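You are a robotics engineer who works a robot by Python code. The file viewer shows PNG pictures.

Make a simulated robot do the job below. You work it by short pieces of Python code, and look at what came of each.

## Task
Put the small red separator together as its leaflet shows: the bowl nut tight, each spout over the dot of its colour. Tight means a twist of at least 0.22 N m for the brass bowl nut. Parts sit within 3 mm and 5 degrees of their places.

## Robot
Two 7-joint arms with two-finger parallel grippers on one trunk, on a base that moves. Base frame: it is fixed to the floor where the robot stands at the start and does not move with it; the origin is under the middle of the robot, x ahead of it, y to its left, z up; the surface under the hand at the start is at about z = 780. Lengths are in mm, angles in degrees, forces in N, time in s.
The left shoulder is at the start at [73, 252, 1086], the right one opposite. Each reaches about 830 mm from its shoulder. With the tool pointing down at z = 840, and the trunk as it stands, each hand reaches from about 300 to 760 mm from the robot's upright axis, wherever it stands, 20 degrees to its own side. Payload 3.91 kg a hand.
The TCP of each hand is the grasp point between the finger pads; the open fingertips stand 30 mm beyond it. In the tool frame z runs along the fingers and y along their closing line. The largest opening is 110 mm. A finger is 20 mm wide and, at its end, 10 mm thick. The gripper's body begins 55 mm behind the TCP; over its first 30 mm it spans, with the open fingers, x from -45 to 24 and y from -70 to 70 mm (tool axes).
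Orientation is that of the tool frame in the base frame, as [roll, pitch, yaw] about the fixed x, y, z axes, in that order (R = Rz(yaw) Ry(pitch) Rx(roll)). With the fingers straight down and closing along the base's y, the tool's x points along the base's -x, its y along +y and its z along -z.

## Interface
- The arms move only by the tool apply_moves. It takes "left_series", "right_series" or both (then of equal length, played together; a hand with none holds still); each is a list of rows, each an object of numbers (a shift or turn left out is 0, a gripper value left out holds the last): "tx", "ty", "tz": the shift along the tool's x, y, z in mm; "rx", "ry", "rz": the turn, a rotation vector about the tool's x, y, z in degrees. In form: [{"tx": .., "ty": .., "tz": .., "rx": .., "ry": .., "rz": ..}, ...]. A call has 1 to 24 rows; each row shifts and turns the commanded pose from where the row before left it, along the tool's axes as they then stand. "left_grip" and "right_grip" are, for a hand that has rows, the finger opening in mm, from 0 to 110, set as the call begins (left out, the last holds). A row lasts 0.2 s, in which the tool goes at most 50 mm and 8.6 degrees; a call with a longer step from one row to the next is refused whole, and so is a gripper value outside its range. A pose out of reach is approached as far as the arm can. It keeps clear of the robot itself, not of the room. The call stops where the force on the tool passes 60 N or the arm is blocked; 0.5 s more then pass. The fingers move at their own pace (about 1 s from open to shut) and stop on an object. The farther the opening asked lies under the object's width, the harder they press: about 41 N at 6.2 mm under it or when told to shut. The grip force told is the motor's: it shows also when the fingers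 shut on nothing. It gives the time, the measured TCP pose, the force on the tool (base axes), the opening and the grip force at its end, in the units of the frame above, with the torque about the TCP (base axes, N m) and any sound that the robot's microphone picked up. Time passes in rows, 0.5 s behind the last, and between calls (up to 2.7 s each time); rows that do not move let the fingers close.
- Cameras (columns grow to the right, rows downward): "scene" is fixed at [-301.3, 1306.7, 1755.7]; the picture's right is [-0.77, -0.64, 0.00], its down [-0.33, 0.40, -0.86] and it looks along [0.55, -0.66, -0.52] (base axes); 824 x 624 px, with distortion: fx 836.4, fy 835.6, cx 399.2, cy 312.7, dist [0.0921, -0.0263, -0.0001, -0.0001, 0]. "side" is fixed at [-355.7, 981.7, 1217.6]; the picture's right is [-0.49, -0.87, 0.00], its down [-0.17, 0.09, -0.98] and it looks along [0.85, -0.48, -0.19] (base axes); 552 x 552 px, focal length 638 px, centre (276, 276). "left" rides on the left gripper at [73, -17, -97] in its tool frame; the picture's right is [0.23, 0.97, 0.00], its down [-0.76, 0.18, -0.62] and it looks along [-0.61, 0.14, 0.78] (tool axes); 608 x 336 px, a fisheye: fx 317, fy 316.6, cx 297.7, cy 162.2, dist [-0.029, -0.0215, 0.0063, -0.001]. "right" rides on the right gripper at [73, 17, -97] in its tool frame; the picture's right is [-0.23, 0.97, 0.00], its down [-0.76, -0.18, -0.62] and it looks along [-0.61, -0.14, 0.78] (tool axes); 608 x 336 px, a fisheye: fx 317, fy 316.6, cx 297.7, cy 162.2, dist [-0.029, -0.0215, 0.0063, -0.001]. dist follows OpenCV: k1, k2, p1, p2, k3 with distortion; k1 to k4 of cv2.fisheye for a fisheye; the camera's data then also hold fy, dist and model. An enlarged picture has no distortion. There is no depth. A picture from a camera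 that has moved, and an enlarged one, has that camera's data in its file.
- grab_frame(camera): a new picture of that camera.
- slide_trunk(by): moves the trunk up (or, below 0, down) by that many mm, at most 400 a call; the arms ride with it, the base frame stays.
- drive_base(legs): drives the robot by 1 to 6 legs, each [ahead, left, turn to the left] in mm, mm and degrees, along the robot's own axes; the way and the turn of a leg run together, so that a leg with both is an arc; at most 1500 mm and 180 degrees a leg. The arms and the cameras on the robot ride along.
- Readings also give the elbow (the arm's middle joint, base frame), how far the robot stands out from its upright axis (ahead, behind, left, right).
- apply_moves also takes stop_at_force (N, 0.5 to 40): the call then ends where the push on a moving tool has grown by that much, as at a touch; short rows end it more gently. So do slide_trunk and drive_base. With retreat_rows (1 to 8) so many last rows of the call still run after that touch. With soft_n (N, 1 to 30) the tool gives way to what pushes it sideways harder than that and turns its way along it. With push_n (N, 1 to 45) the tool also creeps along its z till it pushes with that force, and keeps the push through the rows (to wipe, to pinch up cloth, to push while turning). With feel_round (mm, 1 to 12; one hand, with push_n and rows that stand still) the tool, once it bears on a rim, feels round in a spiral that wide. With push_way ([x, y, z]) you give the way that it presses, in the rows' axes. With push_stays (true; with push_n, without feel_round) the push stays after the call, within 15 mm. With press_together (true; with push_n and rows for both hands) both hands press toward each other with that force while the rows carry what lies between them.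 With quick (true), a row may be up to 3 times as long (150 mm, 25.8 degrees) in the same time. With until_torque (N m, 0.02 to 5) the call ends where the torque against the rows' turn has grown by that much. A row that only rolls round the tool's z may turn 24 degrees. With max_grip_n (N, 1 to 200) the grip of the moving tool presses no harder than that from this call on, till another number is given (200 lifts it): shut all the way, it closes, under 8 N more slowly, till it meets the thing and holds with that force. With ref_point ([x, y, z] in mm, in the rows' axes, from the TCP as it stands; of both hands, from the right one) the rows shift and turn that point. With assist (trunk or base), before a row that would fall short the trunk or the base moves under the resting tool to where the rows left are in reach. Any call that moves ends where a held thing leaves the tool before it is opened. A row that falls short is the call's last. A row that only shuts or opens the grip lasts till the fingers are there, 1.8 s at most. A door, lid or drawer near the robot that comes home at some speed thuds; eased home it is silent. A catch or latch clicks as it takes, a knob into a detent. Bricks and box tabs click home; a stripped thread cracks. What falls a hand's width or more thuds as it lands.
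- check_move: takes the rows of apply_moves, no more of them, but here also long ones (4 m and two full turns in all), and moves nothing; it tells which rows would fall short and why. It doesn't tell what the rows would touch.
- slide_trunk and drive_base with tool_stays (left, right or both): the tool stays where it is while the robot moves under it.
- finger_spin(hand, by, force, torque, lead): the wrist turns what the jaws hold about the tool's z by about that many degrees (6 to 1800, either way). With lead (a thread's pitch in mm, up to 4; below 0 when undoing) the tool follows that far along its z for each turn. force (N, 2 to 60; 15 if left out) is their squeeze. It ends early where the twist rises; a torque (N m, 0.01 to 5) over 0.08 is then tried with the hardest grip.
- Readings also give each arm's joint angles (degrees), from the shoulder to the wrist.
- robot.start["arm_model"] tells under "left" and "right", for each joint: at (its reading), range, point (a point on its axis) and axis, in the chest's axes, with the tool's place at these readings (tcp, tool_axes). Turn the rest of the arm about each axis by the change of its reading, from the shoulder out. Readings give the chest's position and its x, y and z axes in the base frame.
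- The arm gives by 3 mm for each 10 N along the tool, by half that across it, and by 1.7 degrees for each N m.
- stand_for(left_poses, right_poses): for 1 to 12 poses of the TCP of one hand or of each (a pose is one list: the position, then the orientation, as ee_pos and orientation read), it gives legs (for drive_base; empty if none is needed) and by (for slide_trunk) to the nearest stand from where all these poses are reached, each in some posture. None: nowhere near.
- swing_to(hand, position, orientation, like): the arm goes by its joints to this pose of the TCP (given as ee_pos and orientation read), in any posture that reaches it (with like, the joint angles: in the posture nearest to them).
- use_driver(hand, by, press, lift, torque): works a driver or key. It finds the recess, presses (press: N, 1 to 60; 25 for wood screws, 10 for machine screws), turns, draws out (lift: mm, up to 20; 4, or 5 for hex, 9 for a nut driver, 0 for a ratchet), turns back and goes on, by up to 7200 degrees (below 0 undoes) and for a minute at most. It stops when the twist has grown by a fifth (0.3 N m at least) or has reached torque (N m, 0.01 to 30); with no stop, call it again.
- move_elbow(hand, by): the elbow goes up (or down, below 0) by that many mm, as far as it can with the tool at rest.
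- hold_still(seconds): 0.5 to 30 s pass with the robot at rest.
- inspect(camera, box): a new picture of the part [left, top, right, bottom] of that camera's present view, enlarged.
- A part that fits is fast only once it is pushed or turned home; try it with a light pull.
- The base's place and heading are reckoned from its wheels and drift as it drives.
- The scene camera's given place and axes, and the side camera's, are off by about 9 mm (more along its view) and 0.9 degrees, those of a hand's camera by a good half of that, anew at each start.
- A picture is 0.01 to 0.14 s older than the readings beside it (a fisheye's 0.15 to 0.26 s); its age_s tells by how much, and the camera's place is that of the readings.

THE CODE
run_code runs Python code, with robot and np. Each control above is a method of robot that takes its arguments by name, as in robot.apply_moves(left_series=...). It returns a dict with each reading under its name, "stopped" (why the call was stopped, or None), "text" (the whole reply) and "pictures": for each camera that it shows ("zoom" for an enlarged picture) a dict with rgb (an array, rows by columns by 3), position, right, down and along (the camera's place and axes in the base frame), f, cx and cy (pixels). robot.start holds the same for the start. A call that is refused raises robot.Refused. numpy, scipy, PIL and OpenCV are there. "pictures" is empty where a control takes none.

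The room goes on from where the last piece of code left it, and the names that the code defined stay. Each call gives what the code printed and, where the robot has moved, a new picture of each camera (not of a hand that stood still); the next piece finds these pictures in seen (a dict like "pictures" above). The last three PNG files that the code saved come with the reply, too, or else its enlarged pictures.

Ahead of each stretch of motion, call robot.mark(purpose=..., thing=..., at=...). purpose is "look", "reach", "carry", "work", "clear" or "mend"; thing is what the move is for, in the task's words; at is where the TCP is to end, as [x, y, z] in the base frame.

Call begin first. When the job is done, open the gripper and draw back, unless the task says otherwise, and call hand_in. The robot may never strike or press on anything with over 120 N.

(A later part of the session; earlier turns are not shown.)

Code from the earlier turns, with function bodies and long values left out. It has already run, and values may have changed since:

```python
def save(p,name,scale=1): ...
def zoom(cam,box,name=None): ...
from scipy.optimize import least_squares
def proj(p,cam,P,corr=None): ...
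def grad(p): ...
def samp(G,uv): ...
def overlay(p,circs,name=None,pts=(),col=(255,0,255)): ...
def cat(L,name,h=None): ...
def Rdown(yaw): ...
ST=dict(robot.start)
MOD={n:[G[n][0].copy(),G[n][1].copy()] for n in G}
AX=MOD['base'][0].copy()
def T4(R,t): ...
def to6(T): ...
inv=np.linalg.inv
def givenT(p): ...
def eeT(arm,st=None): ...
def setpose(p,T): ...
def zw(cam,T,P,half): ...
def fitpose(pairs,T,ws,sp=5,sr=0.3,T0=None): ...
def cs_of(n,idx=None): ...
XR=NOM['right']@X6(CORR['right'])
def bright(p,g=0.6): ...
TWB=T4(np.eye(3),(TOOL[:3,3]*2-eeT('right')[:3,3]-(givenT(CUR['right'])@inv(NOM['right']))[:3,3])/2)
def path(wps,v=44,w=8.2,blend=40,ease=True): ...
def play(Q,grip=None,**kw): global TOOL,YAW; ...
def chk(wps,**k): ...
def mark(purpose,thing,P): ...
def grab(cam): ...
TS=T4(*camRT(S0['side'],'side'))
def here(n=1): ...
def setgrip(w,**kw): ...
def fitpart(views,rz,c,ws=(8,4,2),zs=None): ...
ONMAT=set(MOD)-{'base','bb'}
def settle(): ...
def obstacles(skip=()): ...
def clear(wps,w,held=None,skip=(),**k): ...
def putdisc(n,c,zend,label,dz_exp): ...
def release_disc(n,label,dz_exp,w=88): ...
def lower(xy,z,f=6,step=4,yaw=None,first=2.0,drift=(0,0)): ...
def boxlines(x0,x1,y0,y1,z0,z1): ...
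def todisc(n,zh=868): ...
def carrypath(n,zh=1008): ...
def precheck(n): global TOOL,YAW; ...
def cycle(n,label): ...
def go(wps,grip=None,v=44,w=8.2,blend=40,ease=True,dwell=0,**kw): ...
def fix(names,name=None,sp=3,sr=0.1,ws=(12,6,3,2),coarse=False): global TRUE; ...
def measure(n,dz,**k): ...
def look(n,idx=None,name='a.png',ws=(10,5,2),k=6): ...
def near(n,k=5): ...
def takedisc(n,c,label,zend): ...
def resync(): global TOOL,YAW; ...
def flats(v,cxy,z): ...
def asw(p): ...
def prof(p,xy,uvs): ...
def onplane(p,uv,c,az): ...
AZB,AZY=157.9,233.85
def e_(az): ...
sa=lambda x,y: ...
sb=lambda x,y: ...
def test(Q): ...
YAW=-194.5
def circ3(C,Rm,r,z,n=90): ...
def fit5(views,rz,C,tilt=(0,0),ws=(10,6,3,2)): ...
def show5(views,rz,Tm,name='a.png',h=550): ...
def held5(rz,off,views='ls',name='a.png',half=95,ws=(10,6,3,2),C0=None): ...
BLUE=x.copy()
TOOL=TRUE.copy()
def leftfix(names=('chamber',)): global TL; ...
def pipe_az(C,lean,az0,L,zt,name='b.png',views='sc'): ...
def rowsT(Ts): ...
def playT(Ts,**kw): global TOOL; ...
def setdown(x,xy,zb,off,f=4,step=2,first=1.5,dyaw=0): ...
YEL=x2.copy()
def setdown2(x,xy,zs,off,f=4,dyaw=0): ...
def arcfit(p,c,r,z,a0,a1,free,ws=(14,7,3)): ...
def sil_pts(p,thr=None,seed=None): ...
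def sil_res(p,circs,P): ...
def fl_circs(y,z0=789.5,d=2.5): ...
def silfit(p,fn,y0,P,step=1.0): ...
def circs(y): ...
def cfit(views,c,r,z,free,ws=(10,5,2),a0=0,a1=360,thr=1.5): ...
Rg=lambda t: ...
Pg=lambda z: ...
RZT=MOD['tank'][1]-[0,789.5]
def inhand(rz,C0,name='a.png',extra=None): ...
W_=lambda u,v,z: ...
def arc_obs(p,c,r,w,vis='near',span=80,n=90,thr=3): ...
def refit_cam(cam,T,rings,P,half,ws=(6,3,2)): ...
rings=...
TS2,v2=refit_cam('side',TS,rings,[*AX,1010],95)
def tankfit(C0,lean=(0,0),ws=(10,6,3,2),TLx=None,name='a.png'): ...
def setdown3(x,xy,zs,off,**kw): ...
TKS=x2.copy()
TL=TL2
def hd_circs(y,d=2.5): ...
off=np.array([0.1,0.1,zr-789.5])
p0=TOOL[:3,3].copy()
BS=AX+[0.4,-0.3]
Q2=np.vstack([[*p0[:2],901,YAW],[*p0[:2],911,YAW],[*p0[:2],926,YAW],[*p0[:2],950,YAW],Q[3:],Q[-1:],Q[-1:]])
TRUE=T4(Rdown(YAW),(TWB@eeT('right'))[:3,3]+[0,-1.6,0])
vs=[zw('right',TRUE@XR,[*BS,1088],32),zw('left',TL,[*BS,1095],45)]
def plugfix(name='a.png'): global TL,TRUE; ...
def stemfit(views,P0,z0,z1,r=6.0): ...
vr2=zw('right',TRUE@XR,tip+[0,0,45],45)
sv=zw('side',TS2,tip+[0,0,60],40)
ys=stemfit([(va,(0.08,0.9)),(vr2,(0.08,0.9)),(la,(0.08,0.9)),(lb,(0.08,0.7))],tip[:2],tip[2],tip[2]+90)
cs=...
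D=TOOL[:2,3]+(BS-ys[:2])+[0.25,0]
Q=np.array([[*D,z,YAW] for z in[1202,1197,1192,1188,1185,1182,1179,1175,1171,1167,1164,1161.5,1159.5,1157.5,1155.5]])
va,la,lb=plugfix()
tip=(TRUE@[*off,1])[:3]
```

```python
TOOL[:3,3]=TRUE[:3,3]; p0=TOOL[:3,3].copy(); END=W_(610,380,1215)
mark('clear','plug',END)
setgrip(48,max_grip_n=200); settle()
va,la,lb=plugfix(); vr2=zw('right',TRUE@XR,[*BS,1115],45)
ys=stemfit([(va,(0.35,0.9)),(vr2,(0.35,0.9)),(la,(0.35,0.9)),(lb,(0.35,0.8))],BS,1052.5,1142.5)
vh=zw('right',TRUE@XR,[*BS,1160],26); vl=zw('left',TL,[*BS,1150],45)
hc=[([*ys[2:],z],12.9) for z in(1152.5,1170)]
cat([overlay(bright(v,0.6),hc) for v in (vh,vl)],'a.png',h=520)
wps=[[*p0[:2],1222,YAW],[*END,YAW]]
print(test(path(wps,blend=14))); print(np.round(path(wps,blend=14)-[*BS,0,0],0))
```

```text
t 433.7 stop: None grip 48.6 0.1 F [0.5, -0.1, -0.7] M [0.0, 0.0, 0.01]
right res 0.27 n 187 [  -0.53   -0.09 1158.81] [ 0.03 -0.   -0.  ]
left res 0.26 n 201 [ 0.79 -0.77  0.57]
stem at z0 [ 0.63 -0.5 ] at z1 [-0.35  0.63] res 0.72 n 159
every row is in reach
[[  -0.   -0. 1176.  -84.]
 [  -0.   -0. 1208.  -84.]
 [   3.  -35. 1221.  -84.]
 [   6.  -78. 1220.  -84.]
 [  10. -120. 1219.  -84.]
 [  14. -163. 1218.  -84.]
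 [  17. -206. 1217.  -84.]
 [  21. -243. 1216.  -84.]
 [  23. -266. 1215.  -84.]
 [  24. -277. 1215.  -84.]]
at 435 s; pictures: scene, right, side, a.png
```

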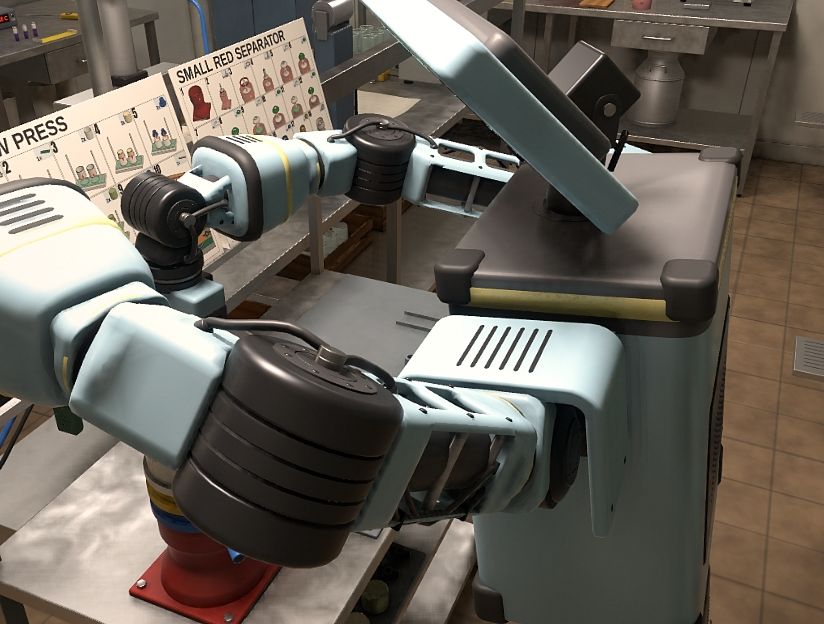

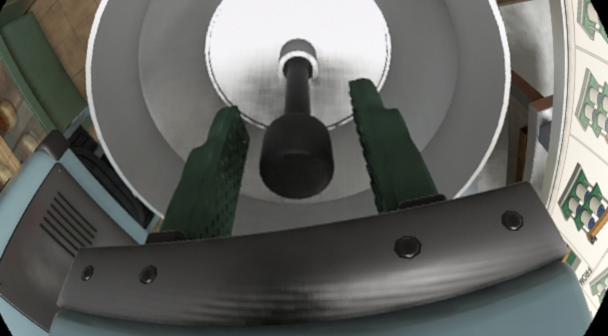

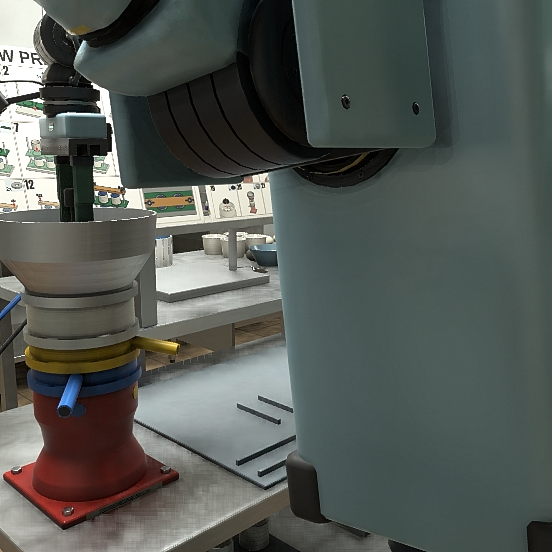

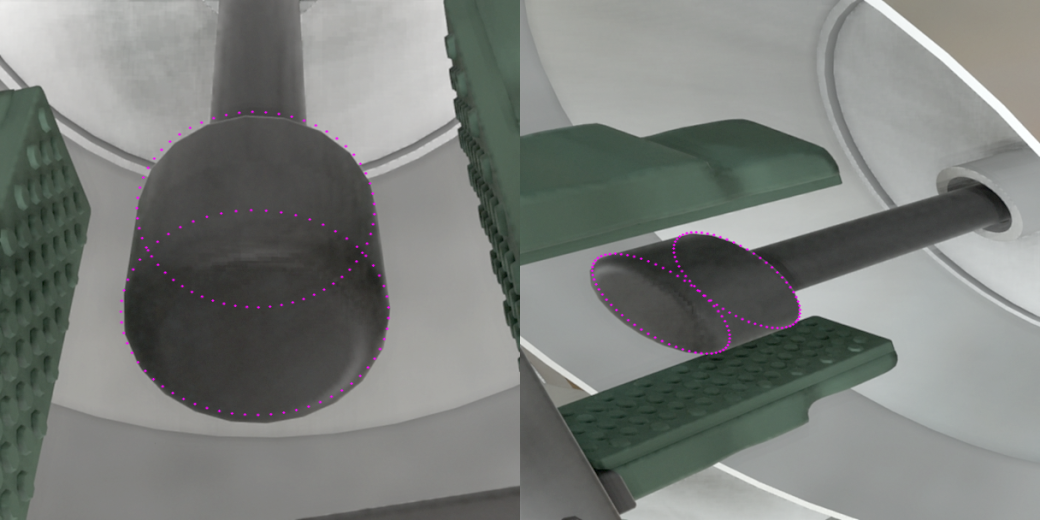

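```python
go(wps,blend=14,dwell=3)
grab('left'); grab('side'); grab('scene')
TS2,v2=refit_cam('side',TS2,[([*AX,928.5+11.8],71.2),([*AX,958.6+11.8],71.2),([*AX,988.5+11.8],71.2)],[*AX,985],95)
TL,v1=refit_cam('left',TL,rings[1:]+[([*TKS[:2],1038.4+11.8],71.2)],[*AX,1000],95,ws=(8,5,3,2))
vs_=zw('side',TS,[*AX,985],215); vl=zw('left',TL,[*AX,1040],170)
cat([bright(vs_,0.85)['rgb'],bright(vl,0.85)['rgb']],'a.png',h=700)
print(AZB,AZY,BLUE,YEL)
vb_=pipe_az(np.r_[MOD['blueS'][0],928.5],(0,0),AZB,142.7,12,name='b.png',views='sl')
vy_=pipe_az(YEL[:3],(0,0),AZY,125,12,name='c.png',views='sl')
```

```text
t 437.3 stop: None | at [ 482.66  534.54 1212.68] yaw -83.9 | off plan [ 1.42  1.36 -2.32] | F [0.2, -0.2, 0.4] M [0.0, -0.03, -0.03] grip 48.6 0.1
    ["right joints allow a turn about the tool's z of: [200.0, -170.0]"]
side shift [-1.36  0.61  0.5 ] 0.2544916908929779 247
left shift [ 0.81 -0.18 -0.32] 0.24918367334218985 278
157.9 233.85 [457.61 809.61 928.5   -0.03  -0.05] [457.16 810.47 958.6   -0.04  -0.03]
at 437 s; pictures: scene, right, side, a.png, b.png, c.png
```

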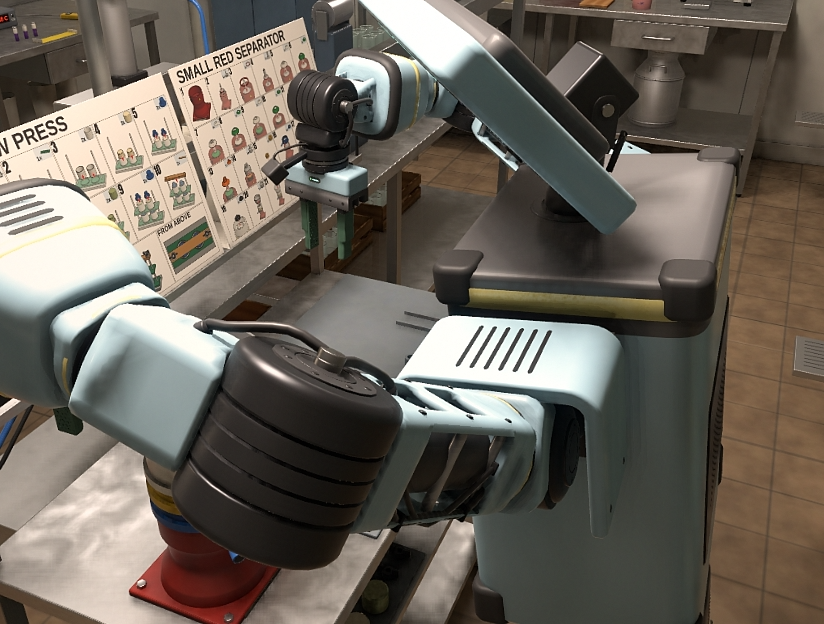

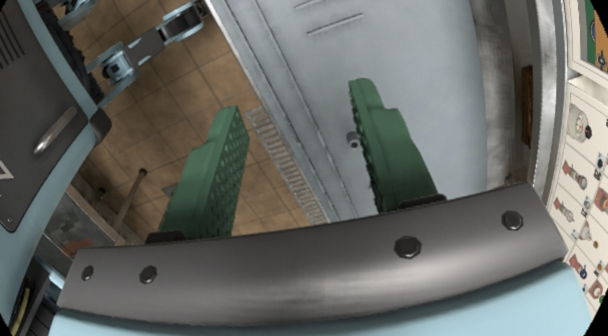

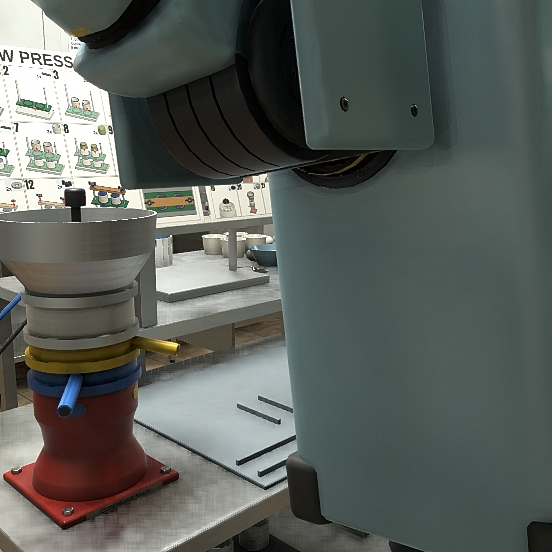

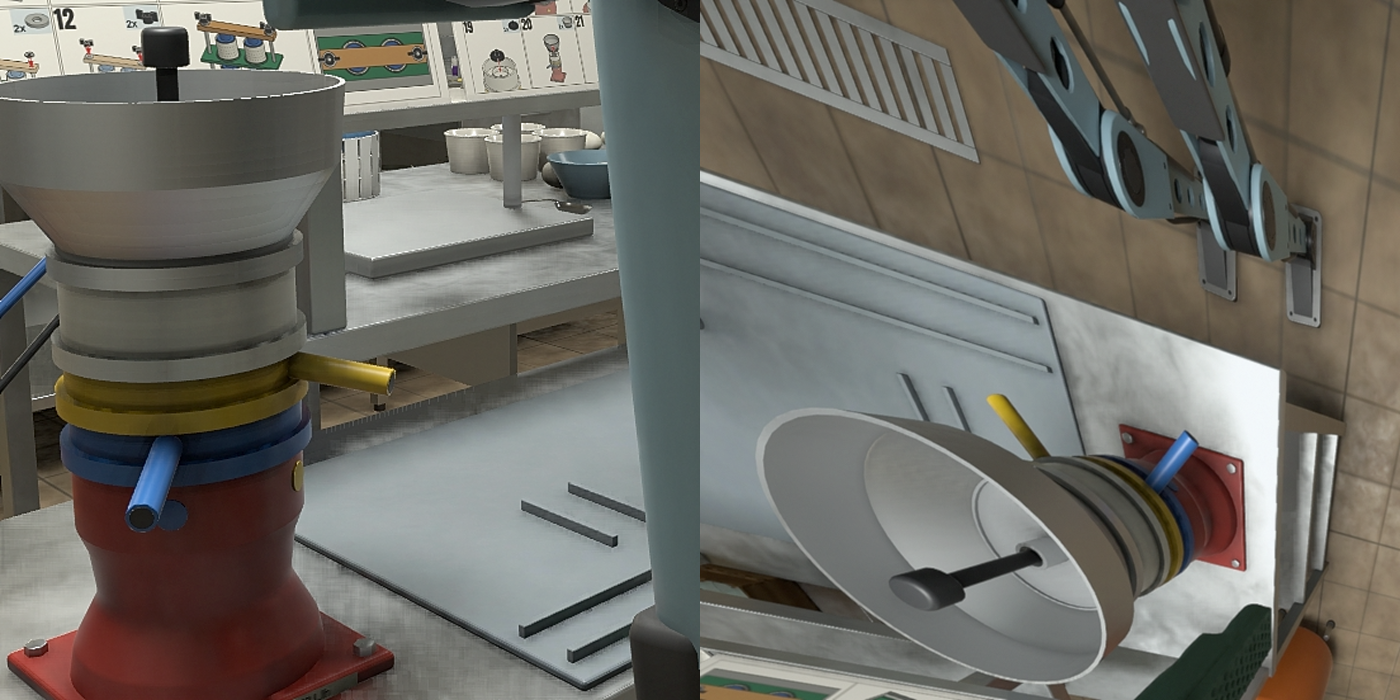

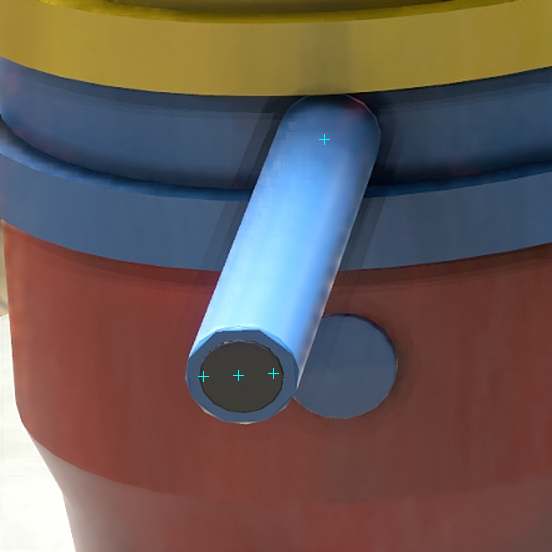

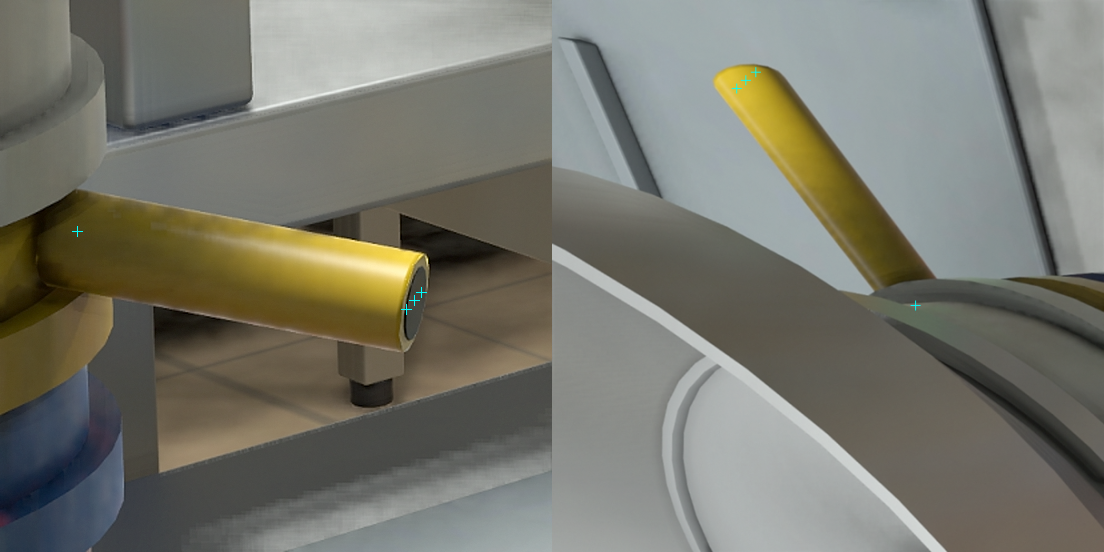

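```python
z1=zoom('right',[520,60,608,260]); save(z1,'a.png')
vd=zw('side',TS,[*(AX+40*e_(195)),935],75)
pts=[np.r_[AX+70*e_(az),z] for az in(AZB,AZY) for z in np.arange(900,985,8)]
overlay(bright(vd,0.7),[],'b.png',pts=pts)
print(ST['right_grip_width'],ST['left_grip_width'],ST['right_wrist_force'],ST['left_wrist_force'])
```

```text
48.6 110.2 [0.2, -0.2, 0.4] [0.0, 0.1, 0.3]
at 437 s; pictures: a.png, b.png
```

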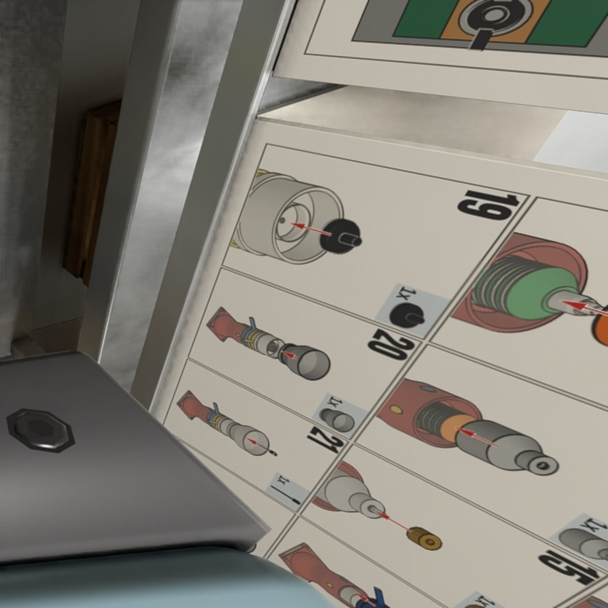

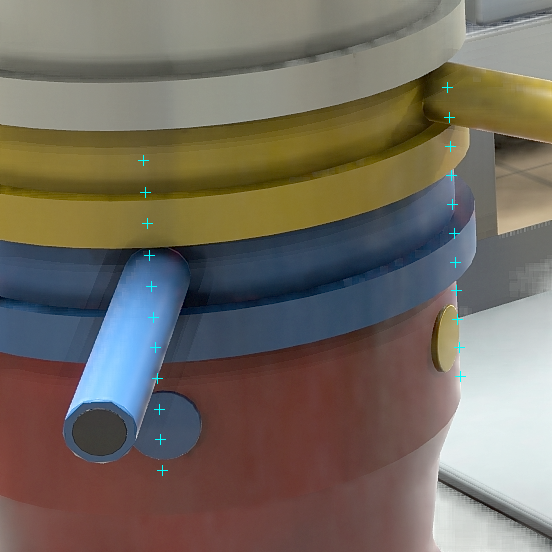

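Request:
hand_in()

```text
Handed in.
```

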